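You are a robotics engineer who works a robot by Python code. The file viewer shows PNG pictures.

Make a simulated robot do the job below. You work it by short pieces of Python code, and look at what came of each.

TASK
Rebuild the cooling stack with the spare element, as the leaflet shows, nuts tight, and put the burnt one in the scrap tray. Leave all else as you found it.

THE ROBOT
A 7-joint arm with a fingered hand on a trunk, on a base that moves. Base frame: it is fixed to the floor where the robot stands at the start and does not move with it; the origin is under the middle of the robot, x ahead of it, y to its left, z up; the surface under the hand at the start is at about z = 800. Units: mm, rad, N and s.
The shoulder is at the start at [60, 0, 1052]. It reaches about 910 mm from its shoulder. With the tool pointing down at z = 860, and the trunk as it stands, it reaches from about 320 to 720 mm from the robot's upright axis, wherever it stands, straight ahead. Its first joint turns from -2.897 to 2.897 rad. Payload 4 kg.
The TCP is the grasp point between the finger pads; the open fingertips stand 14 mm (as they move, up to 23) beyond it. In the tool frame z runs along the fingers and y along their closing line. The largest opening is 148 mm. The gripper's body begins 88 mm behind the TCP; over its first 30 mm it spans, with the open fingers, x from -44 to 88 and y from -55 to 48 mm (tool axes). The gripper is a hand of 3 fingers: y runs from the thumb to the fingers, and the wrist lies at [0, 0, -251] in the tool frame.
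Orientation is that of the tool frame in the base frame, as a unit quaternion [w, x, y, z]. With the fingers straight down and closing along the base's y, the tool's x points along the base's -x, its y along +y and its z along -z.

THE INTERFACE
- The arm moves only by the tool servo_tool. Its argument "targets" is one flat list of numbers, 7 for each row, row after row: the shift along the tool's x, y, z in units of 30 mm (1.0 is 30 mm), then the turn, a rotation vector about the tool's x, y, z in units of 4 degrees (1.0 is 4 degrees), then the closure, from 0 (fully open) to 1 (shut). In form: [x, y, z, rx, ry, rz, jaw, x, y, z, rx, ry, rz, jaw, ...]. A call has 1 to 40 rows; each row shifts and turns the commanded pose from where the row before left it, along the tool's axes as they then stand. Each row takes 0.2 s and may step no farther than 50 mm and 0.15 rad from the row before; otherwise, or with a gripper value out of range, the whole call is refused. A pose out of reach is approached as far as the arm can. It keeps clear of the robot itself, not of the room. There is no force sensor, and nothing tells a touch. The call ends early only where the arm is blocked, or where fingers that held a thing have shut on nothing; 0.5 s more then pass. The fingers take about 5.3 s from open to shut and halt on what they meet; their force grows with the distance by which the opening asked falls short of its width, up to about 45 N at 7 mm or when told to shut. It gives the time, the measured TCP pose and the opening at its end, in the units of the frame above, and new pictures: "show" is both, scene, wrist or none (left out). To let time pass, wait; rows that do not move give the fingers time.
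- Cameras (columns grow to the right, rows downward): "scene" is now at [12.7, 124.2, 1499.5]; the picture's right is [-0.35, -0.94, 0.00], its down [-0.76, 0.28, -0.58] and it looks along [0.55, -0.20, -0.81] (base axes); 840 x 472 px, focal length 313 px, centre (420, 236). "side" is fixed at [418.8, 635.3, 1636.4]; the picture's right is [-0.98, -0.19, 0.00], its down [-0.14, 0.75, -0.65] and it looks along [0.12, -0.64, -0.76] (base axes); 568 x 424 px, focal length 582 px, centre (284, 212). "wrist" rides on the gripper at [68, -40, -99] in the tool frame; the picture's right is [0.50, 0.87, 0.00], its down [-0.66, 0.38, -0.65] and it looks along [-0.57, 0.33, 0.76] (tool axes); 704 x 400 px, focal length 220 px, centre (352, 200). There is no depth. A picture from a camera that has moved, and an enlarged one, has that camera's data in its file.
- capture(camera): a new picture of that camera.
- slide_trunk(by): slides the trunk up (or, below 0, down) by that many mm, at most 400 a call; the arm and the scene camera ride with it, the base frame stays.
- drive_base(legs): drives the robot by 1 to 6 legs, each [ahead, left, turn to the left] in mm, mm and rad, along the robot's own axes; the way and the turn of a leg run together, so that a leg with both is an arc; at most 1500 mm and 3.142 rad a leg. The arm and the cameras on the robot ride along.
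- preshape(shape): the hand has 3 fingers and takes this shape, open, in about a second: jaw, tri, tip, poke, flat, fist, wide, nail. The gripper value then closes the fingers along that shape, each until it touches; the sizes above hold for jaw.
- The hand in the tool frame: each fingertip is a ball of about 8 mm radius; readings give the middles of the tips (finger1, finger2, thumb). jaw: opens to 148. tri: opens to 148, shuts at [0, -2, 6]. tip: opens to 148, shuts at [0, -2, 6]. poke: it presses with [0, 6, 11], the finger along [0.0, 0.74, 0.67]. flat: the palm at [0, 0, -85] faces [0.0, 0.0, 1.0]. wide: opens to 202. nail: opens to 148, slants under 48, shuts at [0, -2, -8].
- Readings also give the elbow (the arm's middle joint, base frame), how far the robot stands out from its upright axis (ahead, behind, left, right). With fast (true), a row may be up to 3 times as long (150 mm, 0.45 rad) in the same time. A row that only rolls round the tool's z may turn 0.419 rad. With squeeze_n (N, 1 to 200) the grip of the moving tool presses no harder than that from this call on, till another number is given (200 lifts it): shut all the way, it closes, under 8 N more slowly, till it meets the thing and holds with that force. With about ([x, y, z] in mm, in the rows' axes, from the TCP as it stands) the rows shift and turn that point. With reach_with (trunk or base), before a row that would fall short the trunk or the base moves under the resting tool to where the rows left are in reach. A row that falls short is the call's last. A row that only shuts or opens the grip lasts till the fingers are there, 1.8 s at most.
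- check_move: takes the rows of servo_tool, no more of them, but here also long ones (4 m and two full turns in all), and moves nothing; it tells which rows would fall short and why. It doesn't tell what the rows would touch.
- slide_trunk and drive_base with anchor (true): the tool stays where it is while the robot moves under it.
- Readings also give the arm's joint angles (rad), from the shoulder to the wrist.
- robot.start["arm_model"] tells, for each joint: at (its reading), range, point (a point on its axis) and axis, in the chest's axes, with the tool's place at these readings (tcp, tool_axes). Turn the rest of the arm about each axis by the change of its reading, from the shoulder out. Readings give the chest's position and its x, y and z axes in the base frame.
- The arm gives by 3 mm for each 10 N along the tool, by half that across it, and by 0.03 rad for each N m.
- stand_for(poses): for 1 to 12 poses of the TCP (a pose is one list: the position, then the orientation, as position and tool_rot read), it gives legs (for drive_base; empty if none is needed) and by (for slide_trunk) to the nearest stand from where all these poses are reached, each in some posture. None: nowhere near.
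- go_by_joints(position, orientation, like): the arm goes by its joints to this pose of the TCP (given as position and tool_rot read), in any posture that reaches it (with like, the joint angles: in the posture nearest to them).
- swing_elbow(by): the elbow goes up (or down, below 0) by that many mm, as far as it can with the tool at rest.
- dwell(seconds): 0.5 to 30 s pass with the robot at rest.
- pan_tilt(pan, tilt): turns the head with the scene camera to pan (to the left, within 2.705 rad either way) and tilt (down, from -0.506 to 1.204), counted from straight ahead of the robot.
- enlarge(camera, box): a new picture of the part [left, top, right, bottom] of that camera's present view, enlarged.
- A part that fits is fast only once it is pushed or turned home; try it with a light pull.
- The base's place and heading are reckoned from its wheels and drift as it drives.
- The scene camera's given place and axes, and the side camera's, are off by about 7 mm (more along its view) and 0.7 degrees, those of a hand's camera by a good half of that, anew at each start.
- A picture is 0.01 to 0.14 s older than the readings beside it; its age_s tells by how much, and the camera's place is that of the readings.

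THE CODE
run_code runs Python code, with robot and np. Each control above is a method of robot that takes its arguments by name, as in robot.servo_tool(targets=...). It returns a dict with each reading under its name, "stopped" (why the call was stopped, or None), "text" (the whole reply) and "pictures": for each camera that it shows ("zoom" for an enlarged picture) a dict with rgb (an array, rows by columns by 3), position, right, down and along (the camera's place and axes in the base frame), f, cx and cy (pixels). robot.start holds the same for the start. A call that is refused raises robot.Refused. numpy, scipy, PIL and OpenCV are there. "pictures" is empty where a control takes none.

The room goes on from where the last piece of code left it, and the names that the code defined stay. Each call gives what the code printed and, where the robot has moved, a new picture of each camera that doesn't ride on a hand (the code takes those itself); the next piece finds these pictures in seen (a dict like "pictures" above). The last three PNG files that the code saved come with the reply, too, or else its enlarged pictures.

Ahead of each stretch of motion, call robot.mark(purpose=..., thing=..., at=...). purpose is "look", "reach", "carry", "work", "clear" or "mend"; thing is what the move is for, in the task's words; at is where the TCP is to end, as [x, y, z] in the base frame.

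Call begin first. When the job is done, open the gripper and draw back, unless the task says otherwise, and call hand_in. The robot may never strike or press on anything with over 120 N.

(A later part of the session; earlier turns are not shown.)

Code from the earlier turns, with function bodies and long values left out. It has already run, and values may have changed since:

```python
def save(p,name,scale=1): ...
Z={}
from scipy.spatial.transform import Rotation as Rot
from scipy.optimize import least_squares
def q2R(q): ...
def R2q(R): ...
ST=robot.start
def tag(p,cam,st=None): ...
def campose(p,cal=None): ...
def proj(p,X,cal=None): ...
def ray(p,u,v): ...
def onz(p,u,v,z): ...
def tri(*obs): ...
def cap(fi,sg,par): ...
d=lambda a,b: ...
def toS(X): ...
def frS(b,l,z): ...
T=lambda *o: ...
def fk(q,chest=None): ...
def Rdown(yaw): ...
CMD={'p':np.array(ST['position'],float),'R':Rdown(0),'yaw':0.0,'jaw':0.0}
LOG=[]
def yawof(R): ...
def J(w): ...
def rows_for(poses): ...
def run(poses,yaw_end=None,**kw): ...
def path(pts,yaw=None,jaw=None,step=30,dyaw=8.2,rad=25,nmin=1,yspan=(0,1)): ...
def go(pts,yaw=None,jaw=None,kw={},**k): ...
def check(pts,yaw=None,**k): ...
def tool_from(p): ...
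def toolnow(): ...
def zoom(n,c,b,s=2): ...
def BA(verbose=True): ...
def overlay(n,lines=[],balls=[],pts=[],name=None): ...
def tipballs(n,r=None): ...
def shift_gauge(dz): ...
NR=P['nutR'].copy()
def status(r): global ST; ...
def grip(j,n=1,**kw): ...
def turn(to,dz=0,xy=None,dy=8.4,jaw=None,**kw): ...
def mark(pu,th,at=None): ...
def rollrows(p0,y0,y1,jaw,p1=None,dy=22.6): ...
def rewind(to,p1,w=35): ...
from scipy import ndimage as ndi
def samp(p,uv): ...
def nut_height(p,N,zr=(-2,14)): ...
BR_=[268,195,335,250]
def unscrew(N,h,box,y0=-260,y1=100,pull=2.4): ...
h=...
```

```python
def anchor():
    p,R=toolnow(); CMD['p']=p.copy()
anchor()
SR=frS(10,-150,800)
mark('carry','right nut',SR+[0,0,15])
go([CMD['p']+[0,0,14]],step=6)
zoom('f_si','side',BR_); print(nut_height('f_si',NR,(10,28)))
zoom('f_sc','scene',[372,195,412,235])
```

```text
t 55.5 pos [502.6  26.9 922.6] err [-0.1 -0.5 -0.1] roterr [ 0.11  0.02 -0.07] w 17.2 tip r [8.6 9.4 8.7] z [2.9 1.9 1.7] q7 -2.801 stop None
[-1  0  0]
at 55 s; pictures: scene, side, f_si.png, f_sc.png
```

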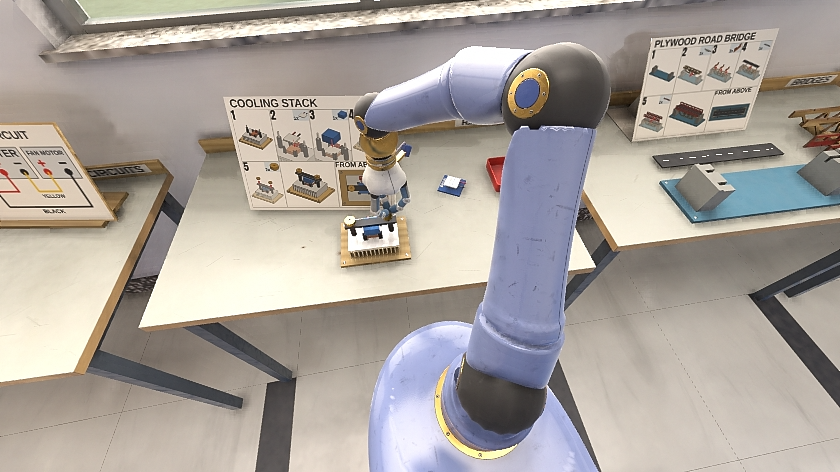

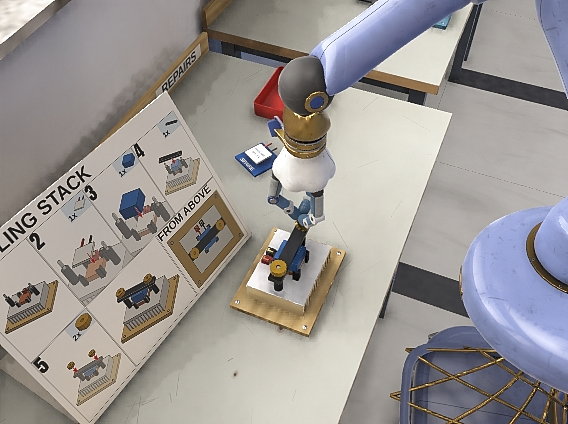

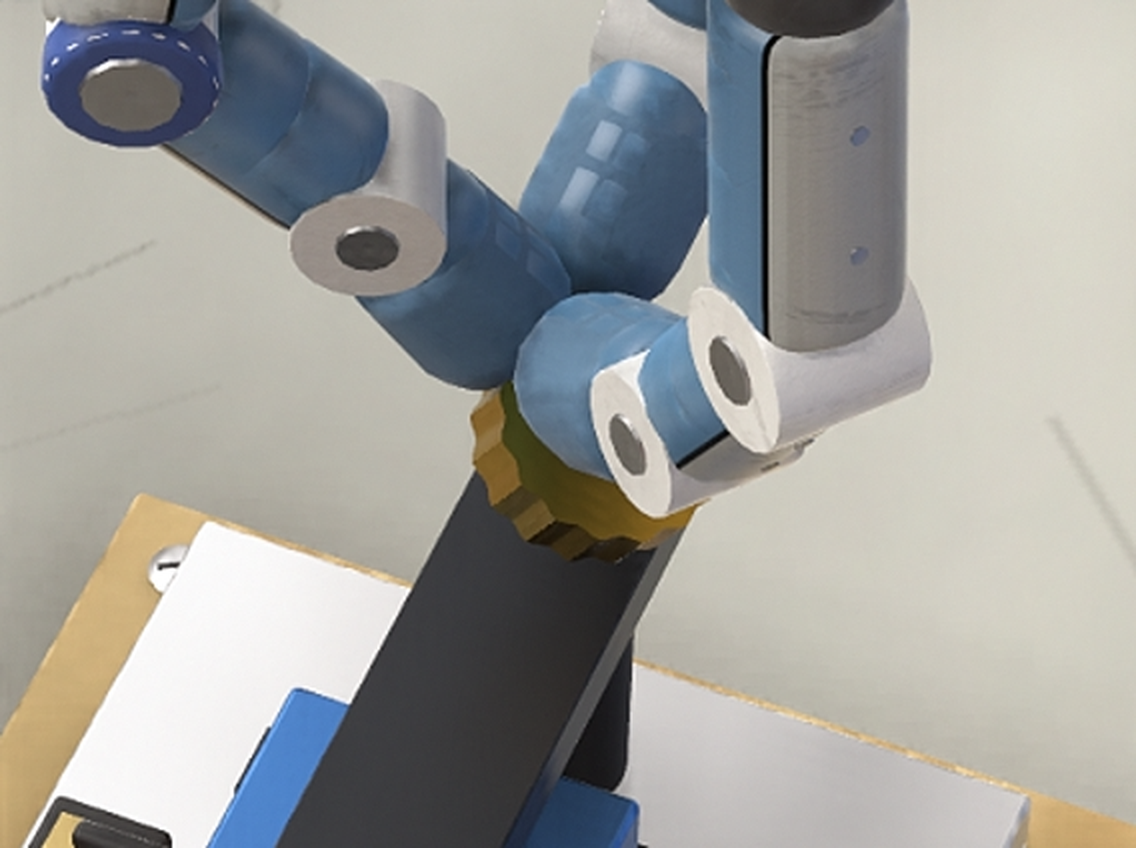

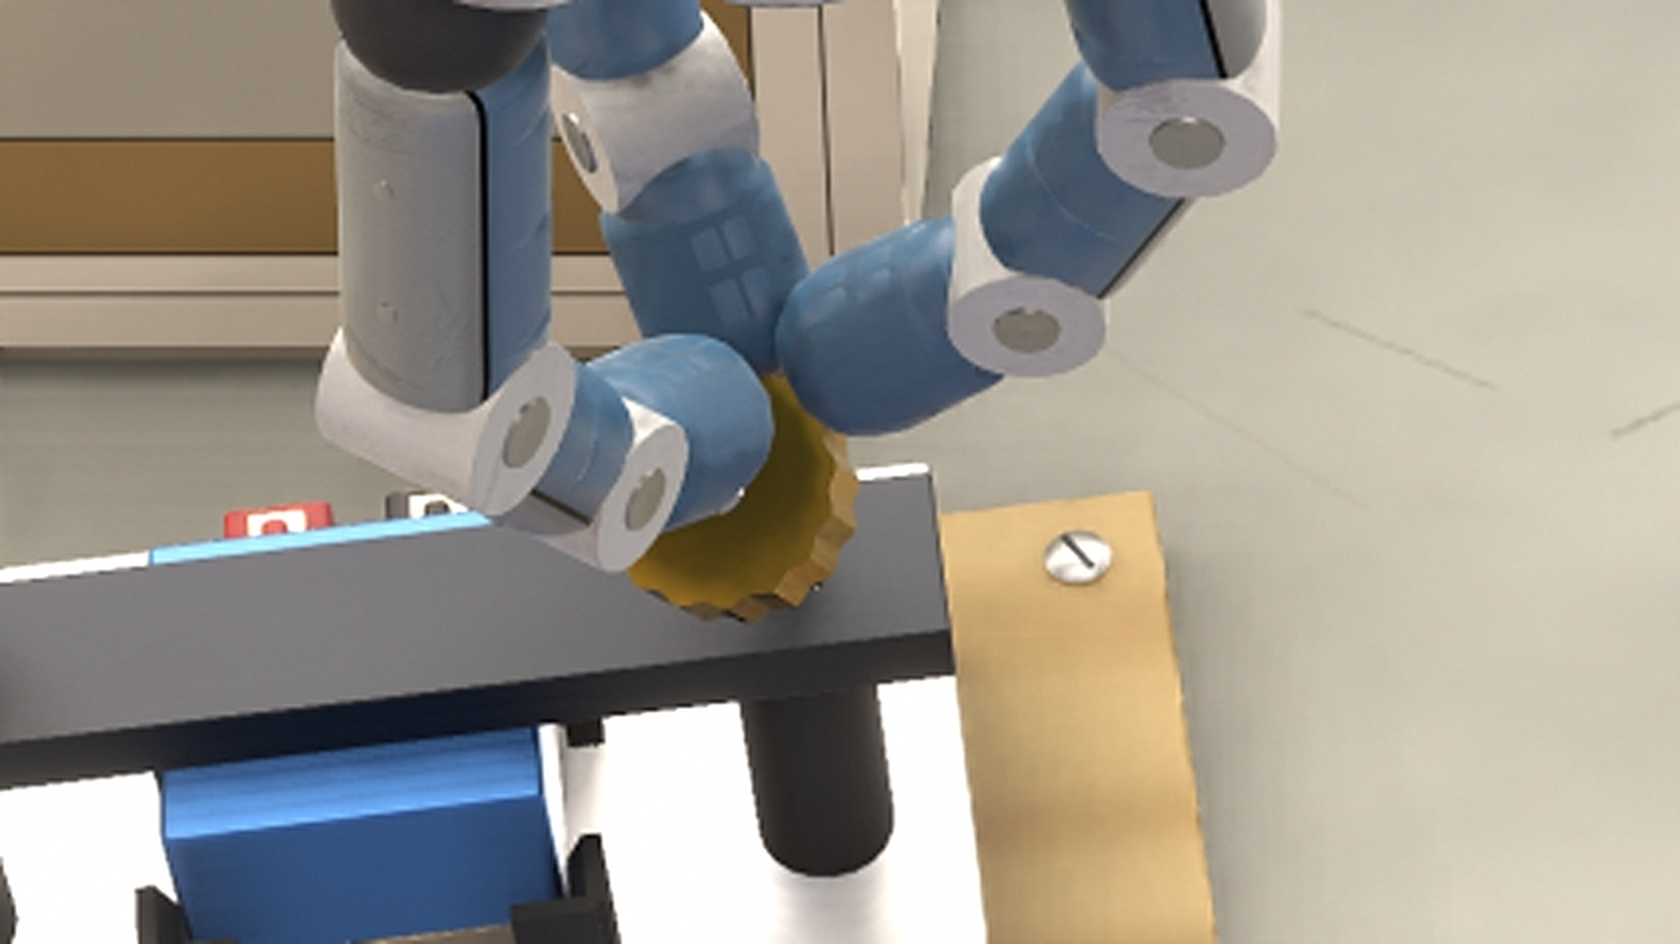

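```python
zoom('f_w','wrist',[290,115,415,235]); zoom('f_si','side',[280,208,325,245]); zoom('f_sc','scene',[378,205,402,228])
r=robot.capture(camera='wrist'); print(r['text'])
```

```text
taken
at 55 s; pictures: f_w.png, f_si.png, f_sc.png
```

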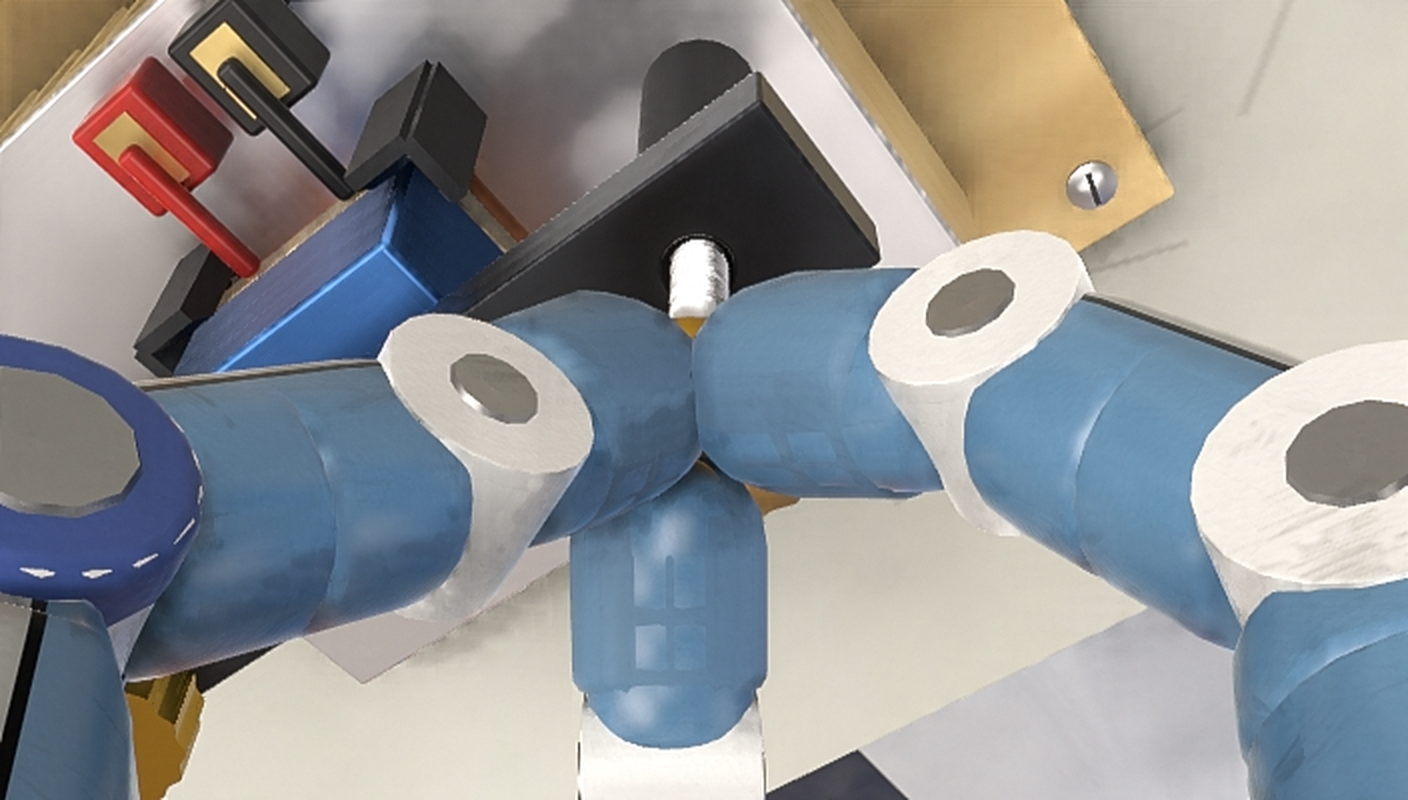

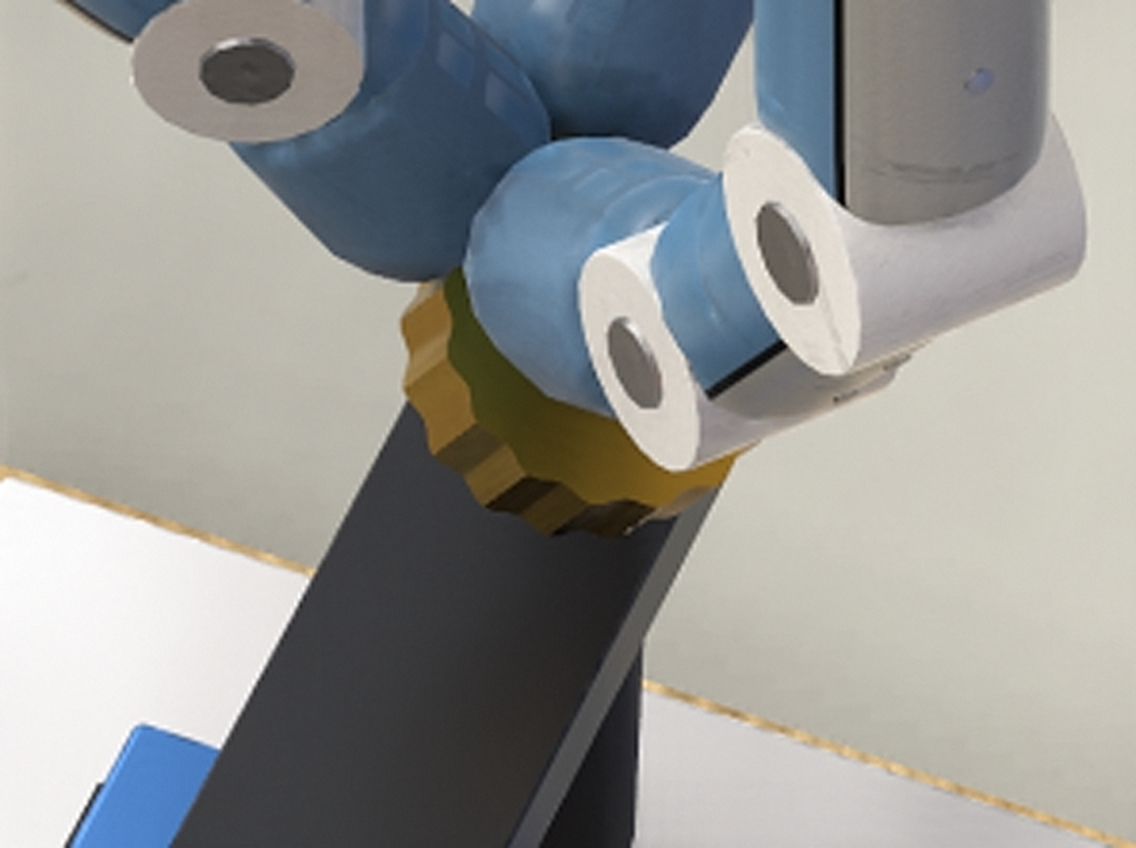

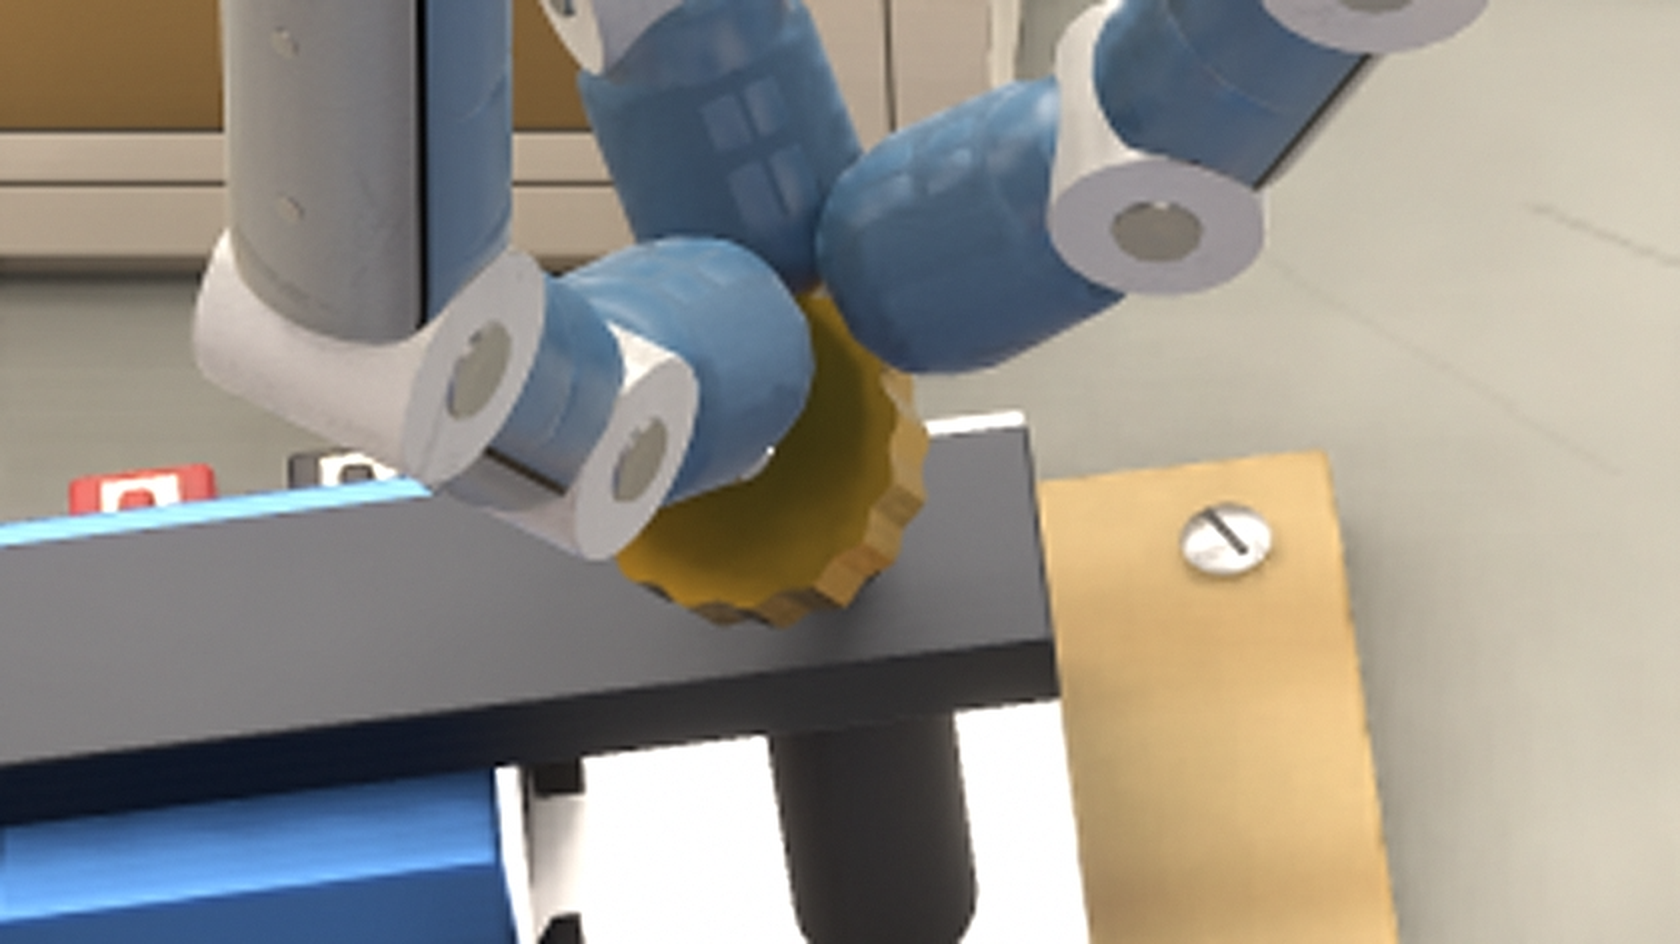

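```python
import cv2
print('stud top',proj('f_sc',NR+[0,0,-2.4]),proj('f_si',NR+[0,0,-2.4]),proj('f_w',NR+[0,0,-2.4]),'stud base',proj('f_sc',NR+[0,0,-14.3]),proj('f_w',NR+[0,0,-14.3]))
def nutring(c,R,z,ph=0,R0=13,n=96):
    a=np.linspace(0,2*np.pi,n+1); r=R0-0.9*np.abs(np.sin(8*(a-ph)))
    return c+np.stack([r*np.cos(a),r*np.sin(a),z+0*a],1)@R.T
def circ(c,R,z,r,n=40):
    a=np.linspace(0,2*np.pi,n+1); return c+np.stack([r*np.cos(a),r*np.sin(a),z+0*a],1)@R.T
top_si=[(447,290),(452,318),(452,360),(468,385),(478,425),(512,450),(525,477),(565,485),(578,503),(650,506),(700,485),(735,457)]
bot_si=[(403,320),(406,388),(425,415),(434,455),(465,478),(483,503),(520,513),(548,533),(620,535)]
top_sc=[(620,570),(660,590),(700,603),(760,608),(810,590),(845,552),(875,520),(893,485),(893,430),(882,375),(815,292)]
bot_sc=[(915,378),(929,440),(924,505),(895,560),(846,608),(785,628)]
def rd(p,ring,pts):
    uv=proj(p,ring); k=np.linalg.norm(ring[0]-Z[p]['position'])/Z[p]['f']/2
    return [cv2.pointPolygonTest(uv.astype(np.float32),(float(a),float(b)),True)*k for a,b in pts]
def resn(x):
    R=Rot.from_rotvec([x[3],x[4],0]).as_matrix(); t=circ(x[:3],R,0,12.6,120); b=circ(x[:3],R,-8.5,12.8,120)
    return np.array(rd('f_si',t,top_si)+rd('f_si',b,bot_si)+rd('f_sc',t,top_sc)+rd('f_sc',b,bot_sc))
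s=least_squares(resn,np.r_[NR+[-3,2,6],-0.2,-0.3],diff_step=None,x_scale=[1,1,1,.1,.1],jac=lambda x:np.stack([(resn(x+e)-resn(x-e))/(2*e.sum()) for e in np.diag([.05,.05,.05,.005,.005])],1))
x=s.x; Rn=Rot.from_rotvec([x[3],x[4],0]).as_matrix(); print(x,x[:3]-NR,Rn[:,2],np.degrees(np.hypot(x[3],x[4])),s.fun.round(1))
for n in ('f_w','f_si','f_sc'):
    overlay(n,lines=[circ(x[:3],Rn,0,12.8),circ(x[:3],Rn,-8.5,12.8),circ(x[:3],Rn,0,3.3),circ(x[:3],Rn,-14,3.3),circ(NR,np.eye(3),-2.4,2),circ(NR,np.eye(3),-14.3,3)],balls=tipballs(n))
print([b[0].round(1) for b in tipballs('f_w')],[(Rn.T@(b[0]-x[:3])).round(1) for b in tipballs('f_w')],'stud top in nut frame',Rn.T@(NR+[0,0,-2.4]-x[:3]))
```

```text
stud top [821.638 460.732] [551.4   347.871] [702.404 335.616] stud base [835.936 557.933] [702.606 274.889]
[496.831  35.272 911.227  -0.36   -0.408] [-5.562  7.365  9.436] [-0.388  0.342  0.856] 31.1620247599956 [-0.2  0.3 -0.1  0.4 -0.3  0.4 -0.4  0.5 -0.4 -0.1  0.3  0.4 -0.2 -0.3  0.4 -0.4  0.3 -0.2  0.5 -0.2 -0.2 -0.4  0.1  0.2 -0.2 -0.3  0.4 -0.  -0.3
  0.3  0.3 -0.2 -0.1  0.1 -0.   0.  -0.3 -0.2]
[array([499.6,  18.8, 919.7]), array([496.6,  34.1, 920.7]), array([511.2,  28.4, 920.9])] [array([  4.7, -18.1,   0.5]), array([ 3.4, -4.4,  7.8]), array([16.5, -8.7,  0.4])] stud top in nut frame [ -0.009  -2.451 -14.808]
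at 55 s; pictures: f_w.png, f_si.png, f_sc.png
```

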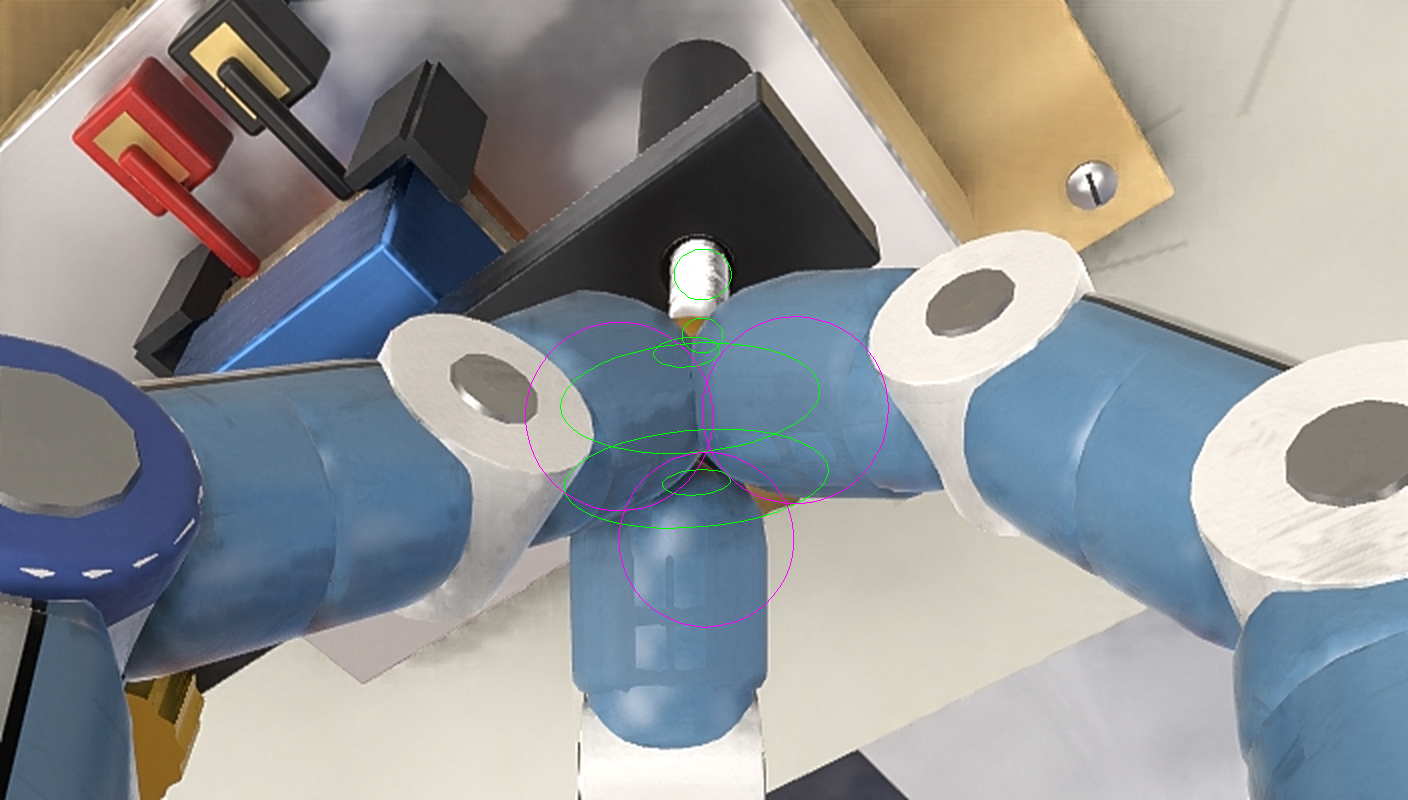

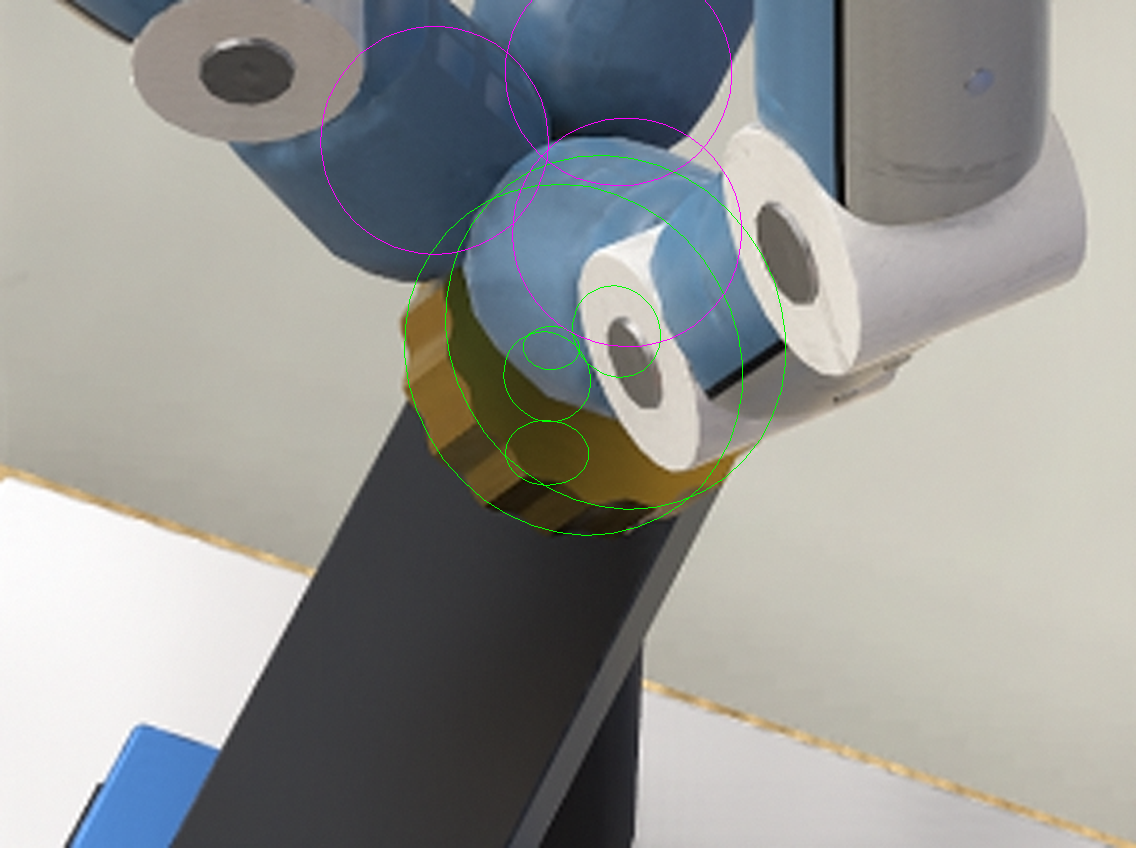

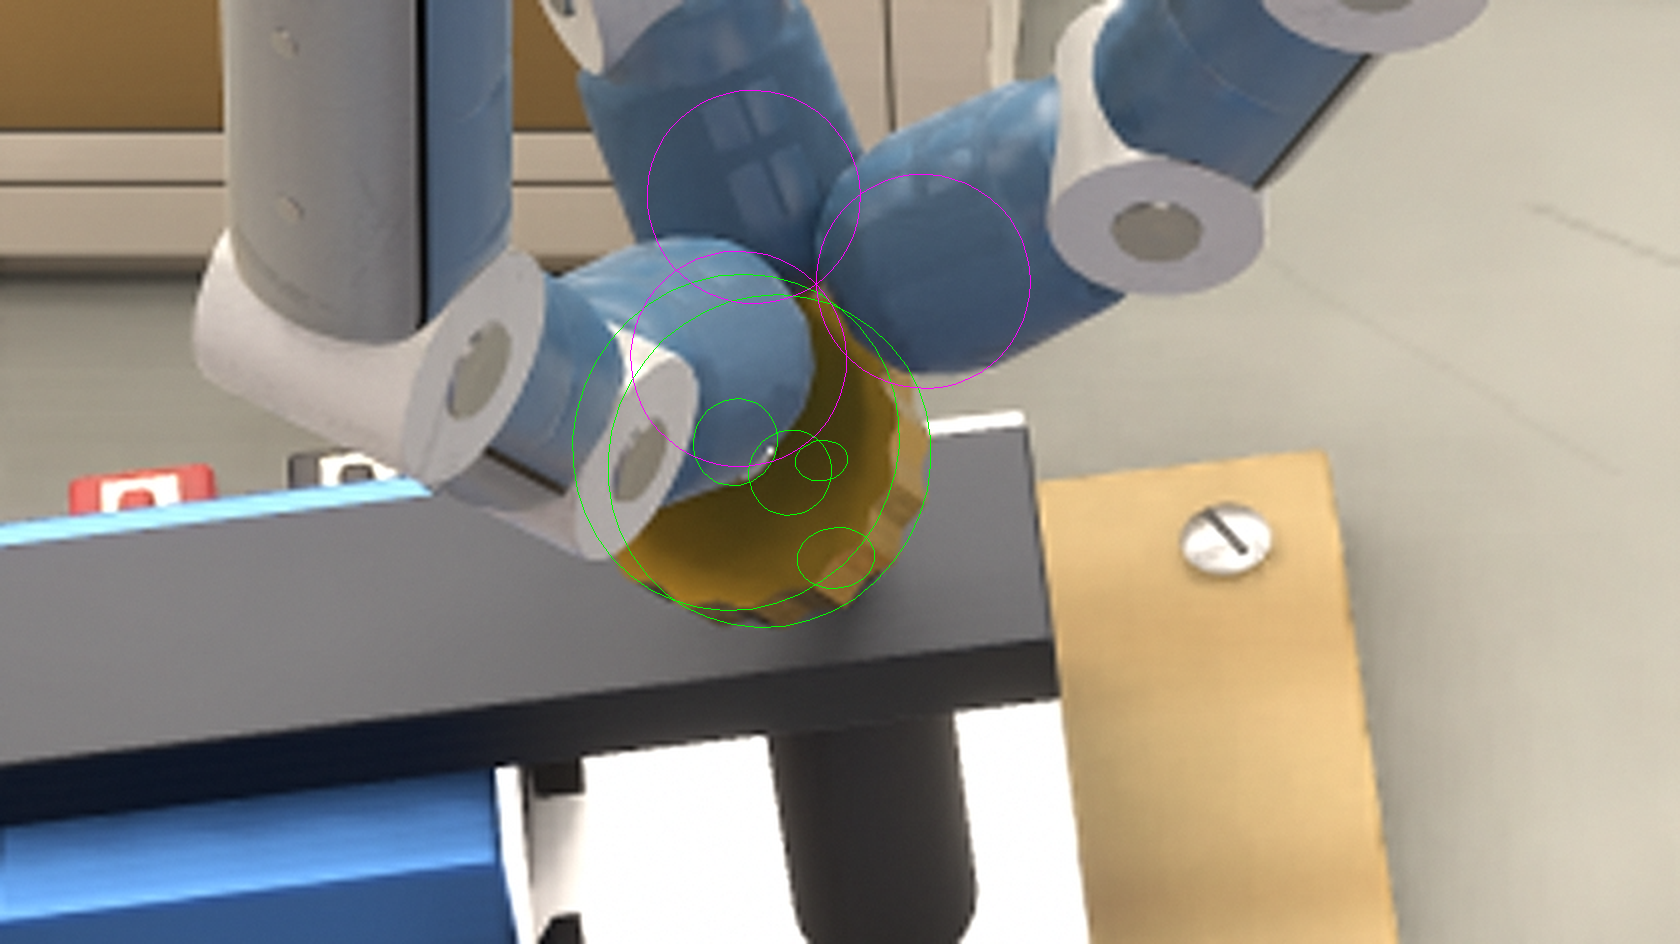

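```python
print(ST['text'])
def tipballs(n,r=None):
    p=Z[n]; return [(p['tcp']+p['Rt']@t,8) for t in p['tips']]
print([b[0].round(1) for b in tipballs('f_w')],[(Rn.T@(b[0]-x[:3])).round(1) for b in tipballs('f_w')])
for L in LOG: print(L['tips'].round(1).tolist())
```

```text
time_s: 55.5
position: [502.1, 27.1, 923.4]
tool_rot: [0.001, 0.765, -0.644, -0.001]
grip_width: 17.2
shape: jaw
fingertips: [[8.4, 2.0, 2.9], [-9.3, 1.1, 1.9], [-0.7, -8.7, 1.7]]
joint angles: [0.644, 0.583, 0.929, 1.833, -0.548, 1.007, -2.801]
elbow: [241.2, -100.3, 1322.1]
joints allow a turn about the tool's z of: [6.283, -0.524]
trunk travel left (down, up): [-487.0, 103.0]
robot x, y, heading: [3.2, -1.2, -0.003]
stands out: [575.0, 285.0, 315.0, 261.0]
chest position: [0.6, 0.1, 1052.4]
chest axes: [[1.0, 0.0, -0.0001], [0.0, 1.0, 0.0], [0.0001, 0.0, 1.0]]
head pan, tilt: [-0.354, 0.949]
[array([502.1,  18.3, 919.7]), array([499.9,  35.9, 920.7]), array([511. ,  29.1, 920.9])] [array([  6.9, -18.4,  -0.6]), array([ 6.6, -2.5,  7.2]), array([16.4, -8.1,  0.7])]
Traceback (most recent call last):
  File "code26", line 6, in <module>
    for L in LOG: print(L['tips'].round(1).tolist())
                        ~^^^^^^^^
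KeyError: 'tips'
at 55 s; pictures: none, as the robot has not moved
```

```python
for L in LOG: print(np.array(L['tips'] if 'tips' in L else L['fingertips']).round(1).tolist())
for n in ('f_w','f_si','f_sc'):
    overlay(n,lines=[circ(x[:3],Rn,0,12.8),circ(x[:3],Rn,-8.5,12.8),circ(x[:3],Rn,-14,6)],balls=tipballs(n))
```

```text
[[23.8, 14.1, 6.3], [-23.7, 14.9, 5.6], [0.5, -27.6, 5.7]]
[[23.8, 14.1, 6.3], [-23.7, 14.9, 5.6], [0.5, -27.6, 5.7]]
[[16.3, 8.3, 5.7], [-16.6, 9.2, 5.3], [-0.4, -17.0, 5.2]]
[[15.0, 6.9, 4.8], [-15.1, 9.6, 6.1], [-0.4, -17.0, 5.2]]
[[13.2, 9.0, 4.5], [-15.5, 9.0, 5.6], [-0.2, -15.9, 5.2]]
[[22.1, 12.1, 4.8], [-21.3, 12.4, 5.8], [0.1, -25.7, 5.0]]
[[15.2, 7.9, 4.9], [-16.2, 9.3, 5.9], [0.8, -19.1, 4.0]]
[[13.6, 8.6, 4.6], [-15.0, 8.2, 5.7], [-0.2, -18.2, 4.9]]
[[22.2, 13.0, 6.4], [-22.4, 13.3, 6.0], [0.8, -25.2, 6.0]]
[[14.2, 9.4, 6.0], [-15.1, 10.3, 5.5], [0.2, -17.3, 5.1]]
[[13.5, 7.5, 5.6], [-15.6, 7.8, 5.9], [0.3, -18.1, 5.5]]
[[21.7, 13.6, 6.7], [-22.0, 12.3, 5.4], [-0.4, -25.1, 4.7]]
[[13.9, 8.9, 4.6], [-15.4, 9.4, 4.7], [0.3, -17.6, 5.2]]
[[13.7, 7.8, 4.2], [-16.2, 7.8, 4.9], [0.3, -17.6, 5.2]]
[[22.1, 12.4, 6.3], [-22.3, 12.3, 6.2], [0.6, -25.2, 6.6]]
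[[13.9, 9.1, 5.1], [-15.0, 9.3, 5.3], [0.4, -16.9, 6.2]]
[[14.1, 7.7, 5.5], [-15.0, 9.3, 5.3], [-0.1, -17.3, 6.1]]
[[8.4, 2.0, 2.9], [-9.3, 1.1, 1.9], [-0.7, -8.7, 1.7]]
at 55 s; pictures: f_w.png, f_si.png, f_sc.png
```

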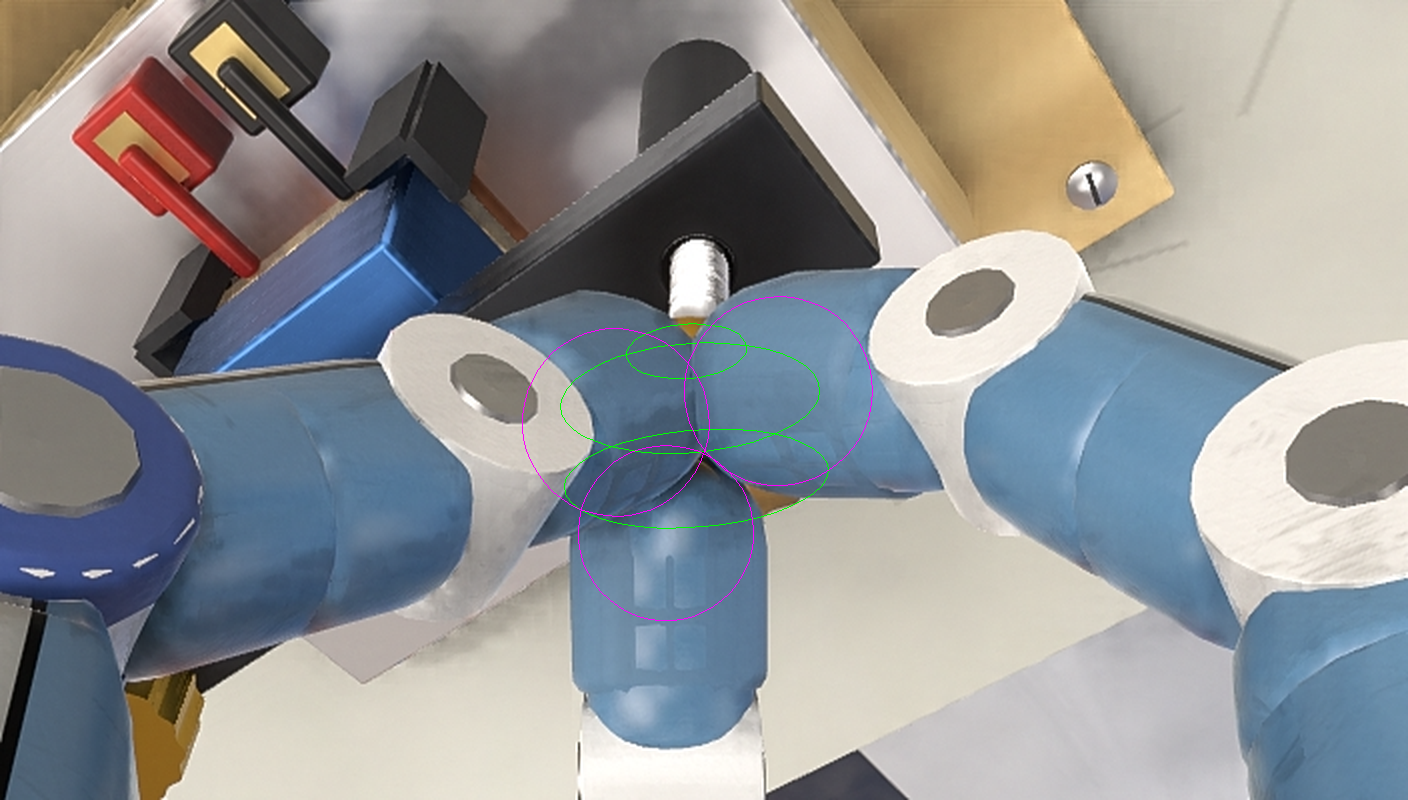

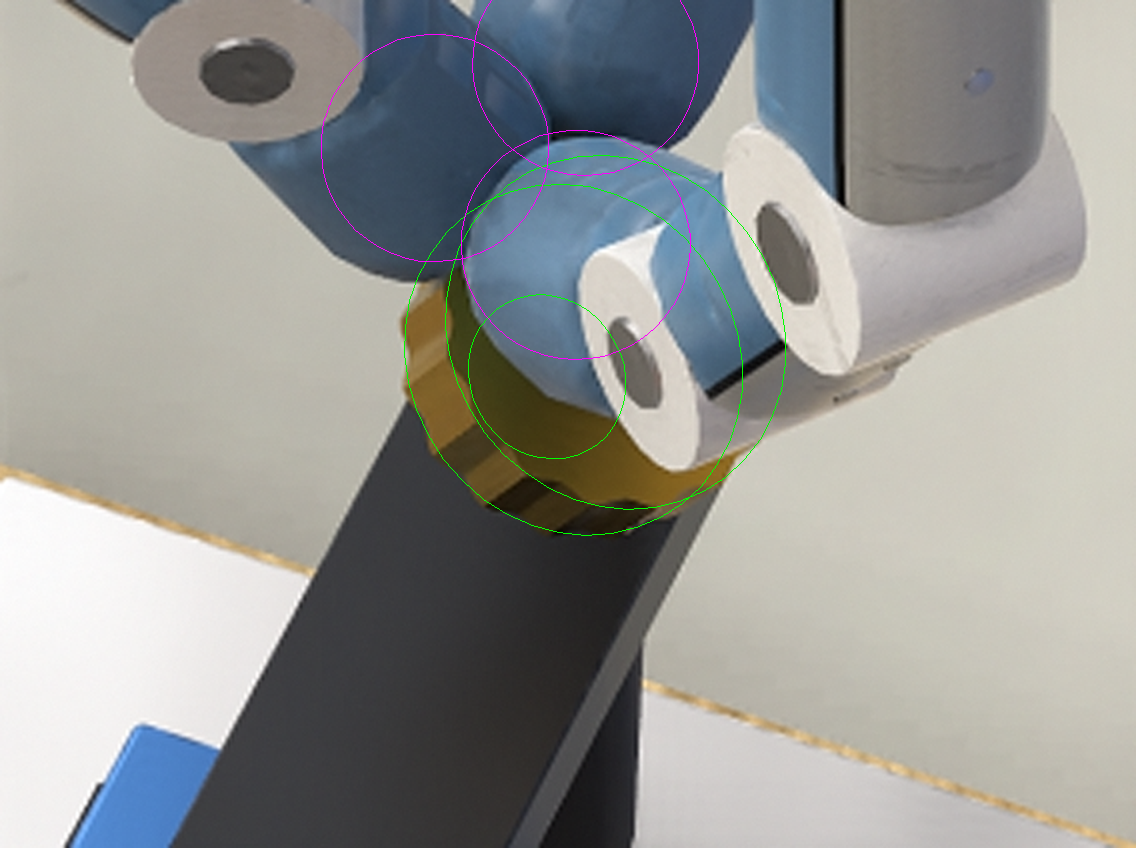

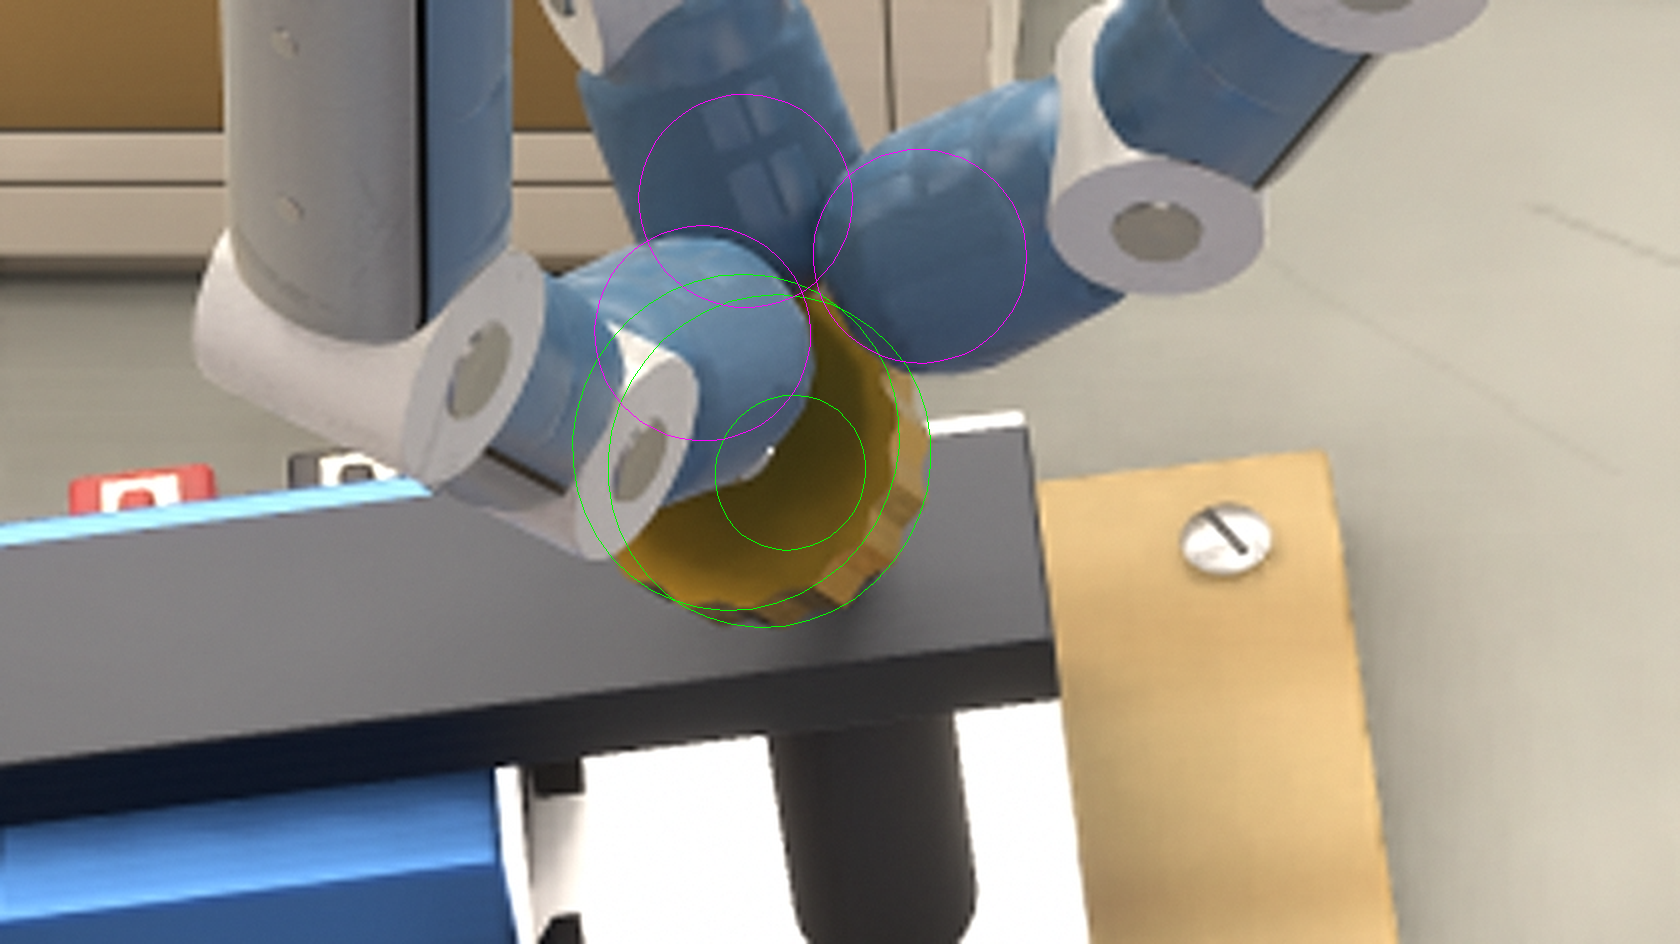

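```python
PIV=NR+[0,0,-2.4]
def swing(piv,rv,shift=(0,0,0),n=5):
    p0,R0=CMD['p'].copy(),CMD['R'].copy(); out=[]
    for k in range(1,n+1):
        Q=Rot.from_rotvec(np.array(rv)*k/n).as_matrix(); out.append((piv+Q@(p0-piv)+np.array(shift)*k/n,Q@R0,CMD['jaw']))
    return out
anchor()
print(robot.check_move(targets=[v for row in rows_for(swing(PIV,[0.36,0.408,0],n=8)) for v in row])['text'])
mark('mend','right nut',PIV+[8,-8,18])
run(swing(PIV,[0.18,0.204,0],(0,-0.6,-0.6),n=6))
zoom('g_w','wrist',[290,115,415,235]); zoom('g_si','side',[280,208,325,245]); zoom('g_sc','scene',[378,205,402,228])
```

```text
every row is in reach
fingertips at the last pose, as now bent (base frame): [[509.0, 11.0, 914.0], [508.0, 29.0, 922.0], [518.0, 22.0, 914.0]]
t 57.2 pos [506.8  23.3 922.5] err [-0.4  1.1  1.6] roterr [ 0.13 -0.06 -0.02] w 16.6 tip r [ 8.5 10.7  6.6] z [1.7 3.4 1.4] q7 -2.908 stop None
at 57 s; pictures: scene, side, g_w.png, g_si.png, g_sc.png
```

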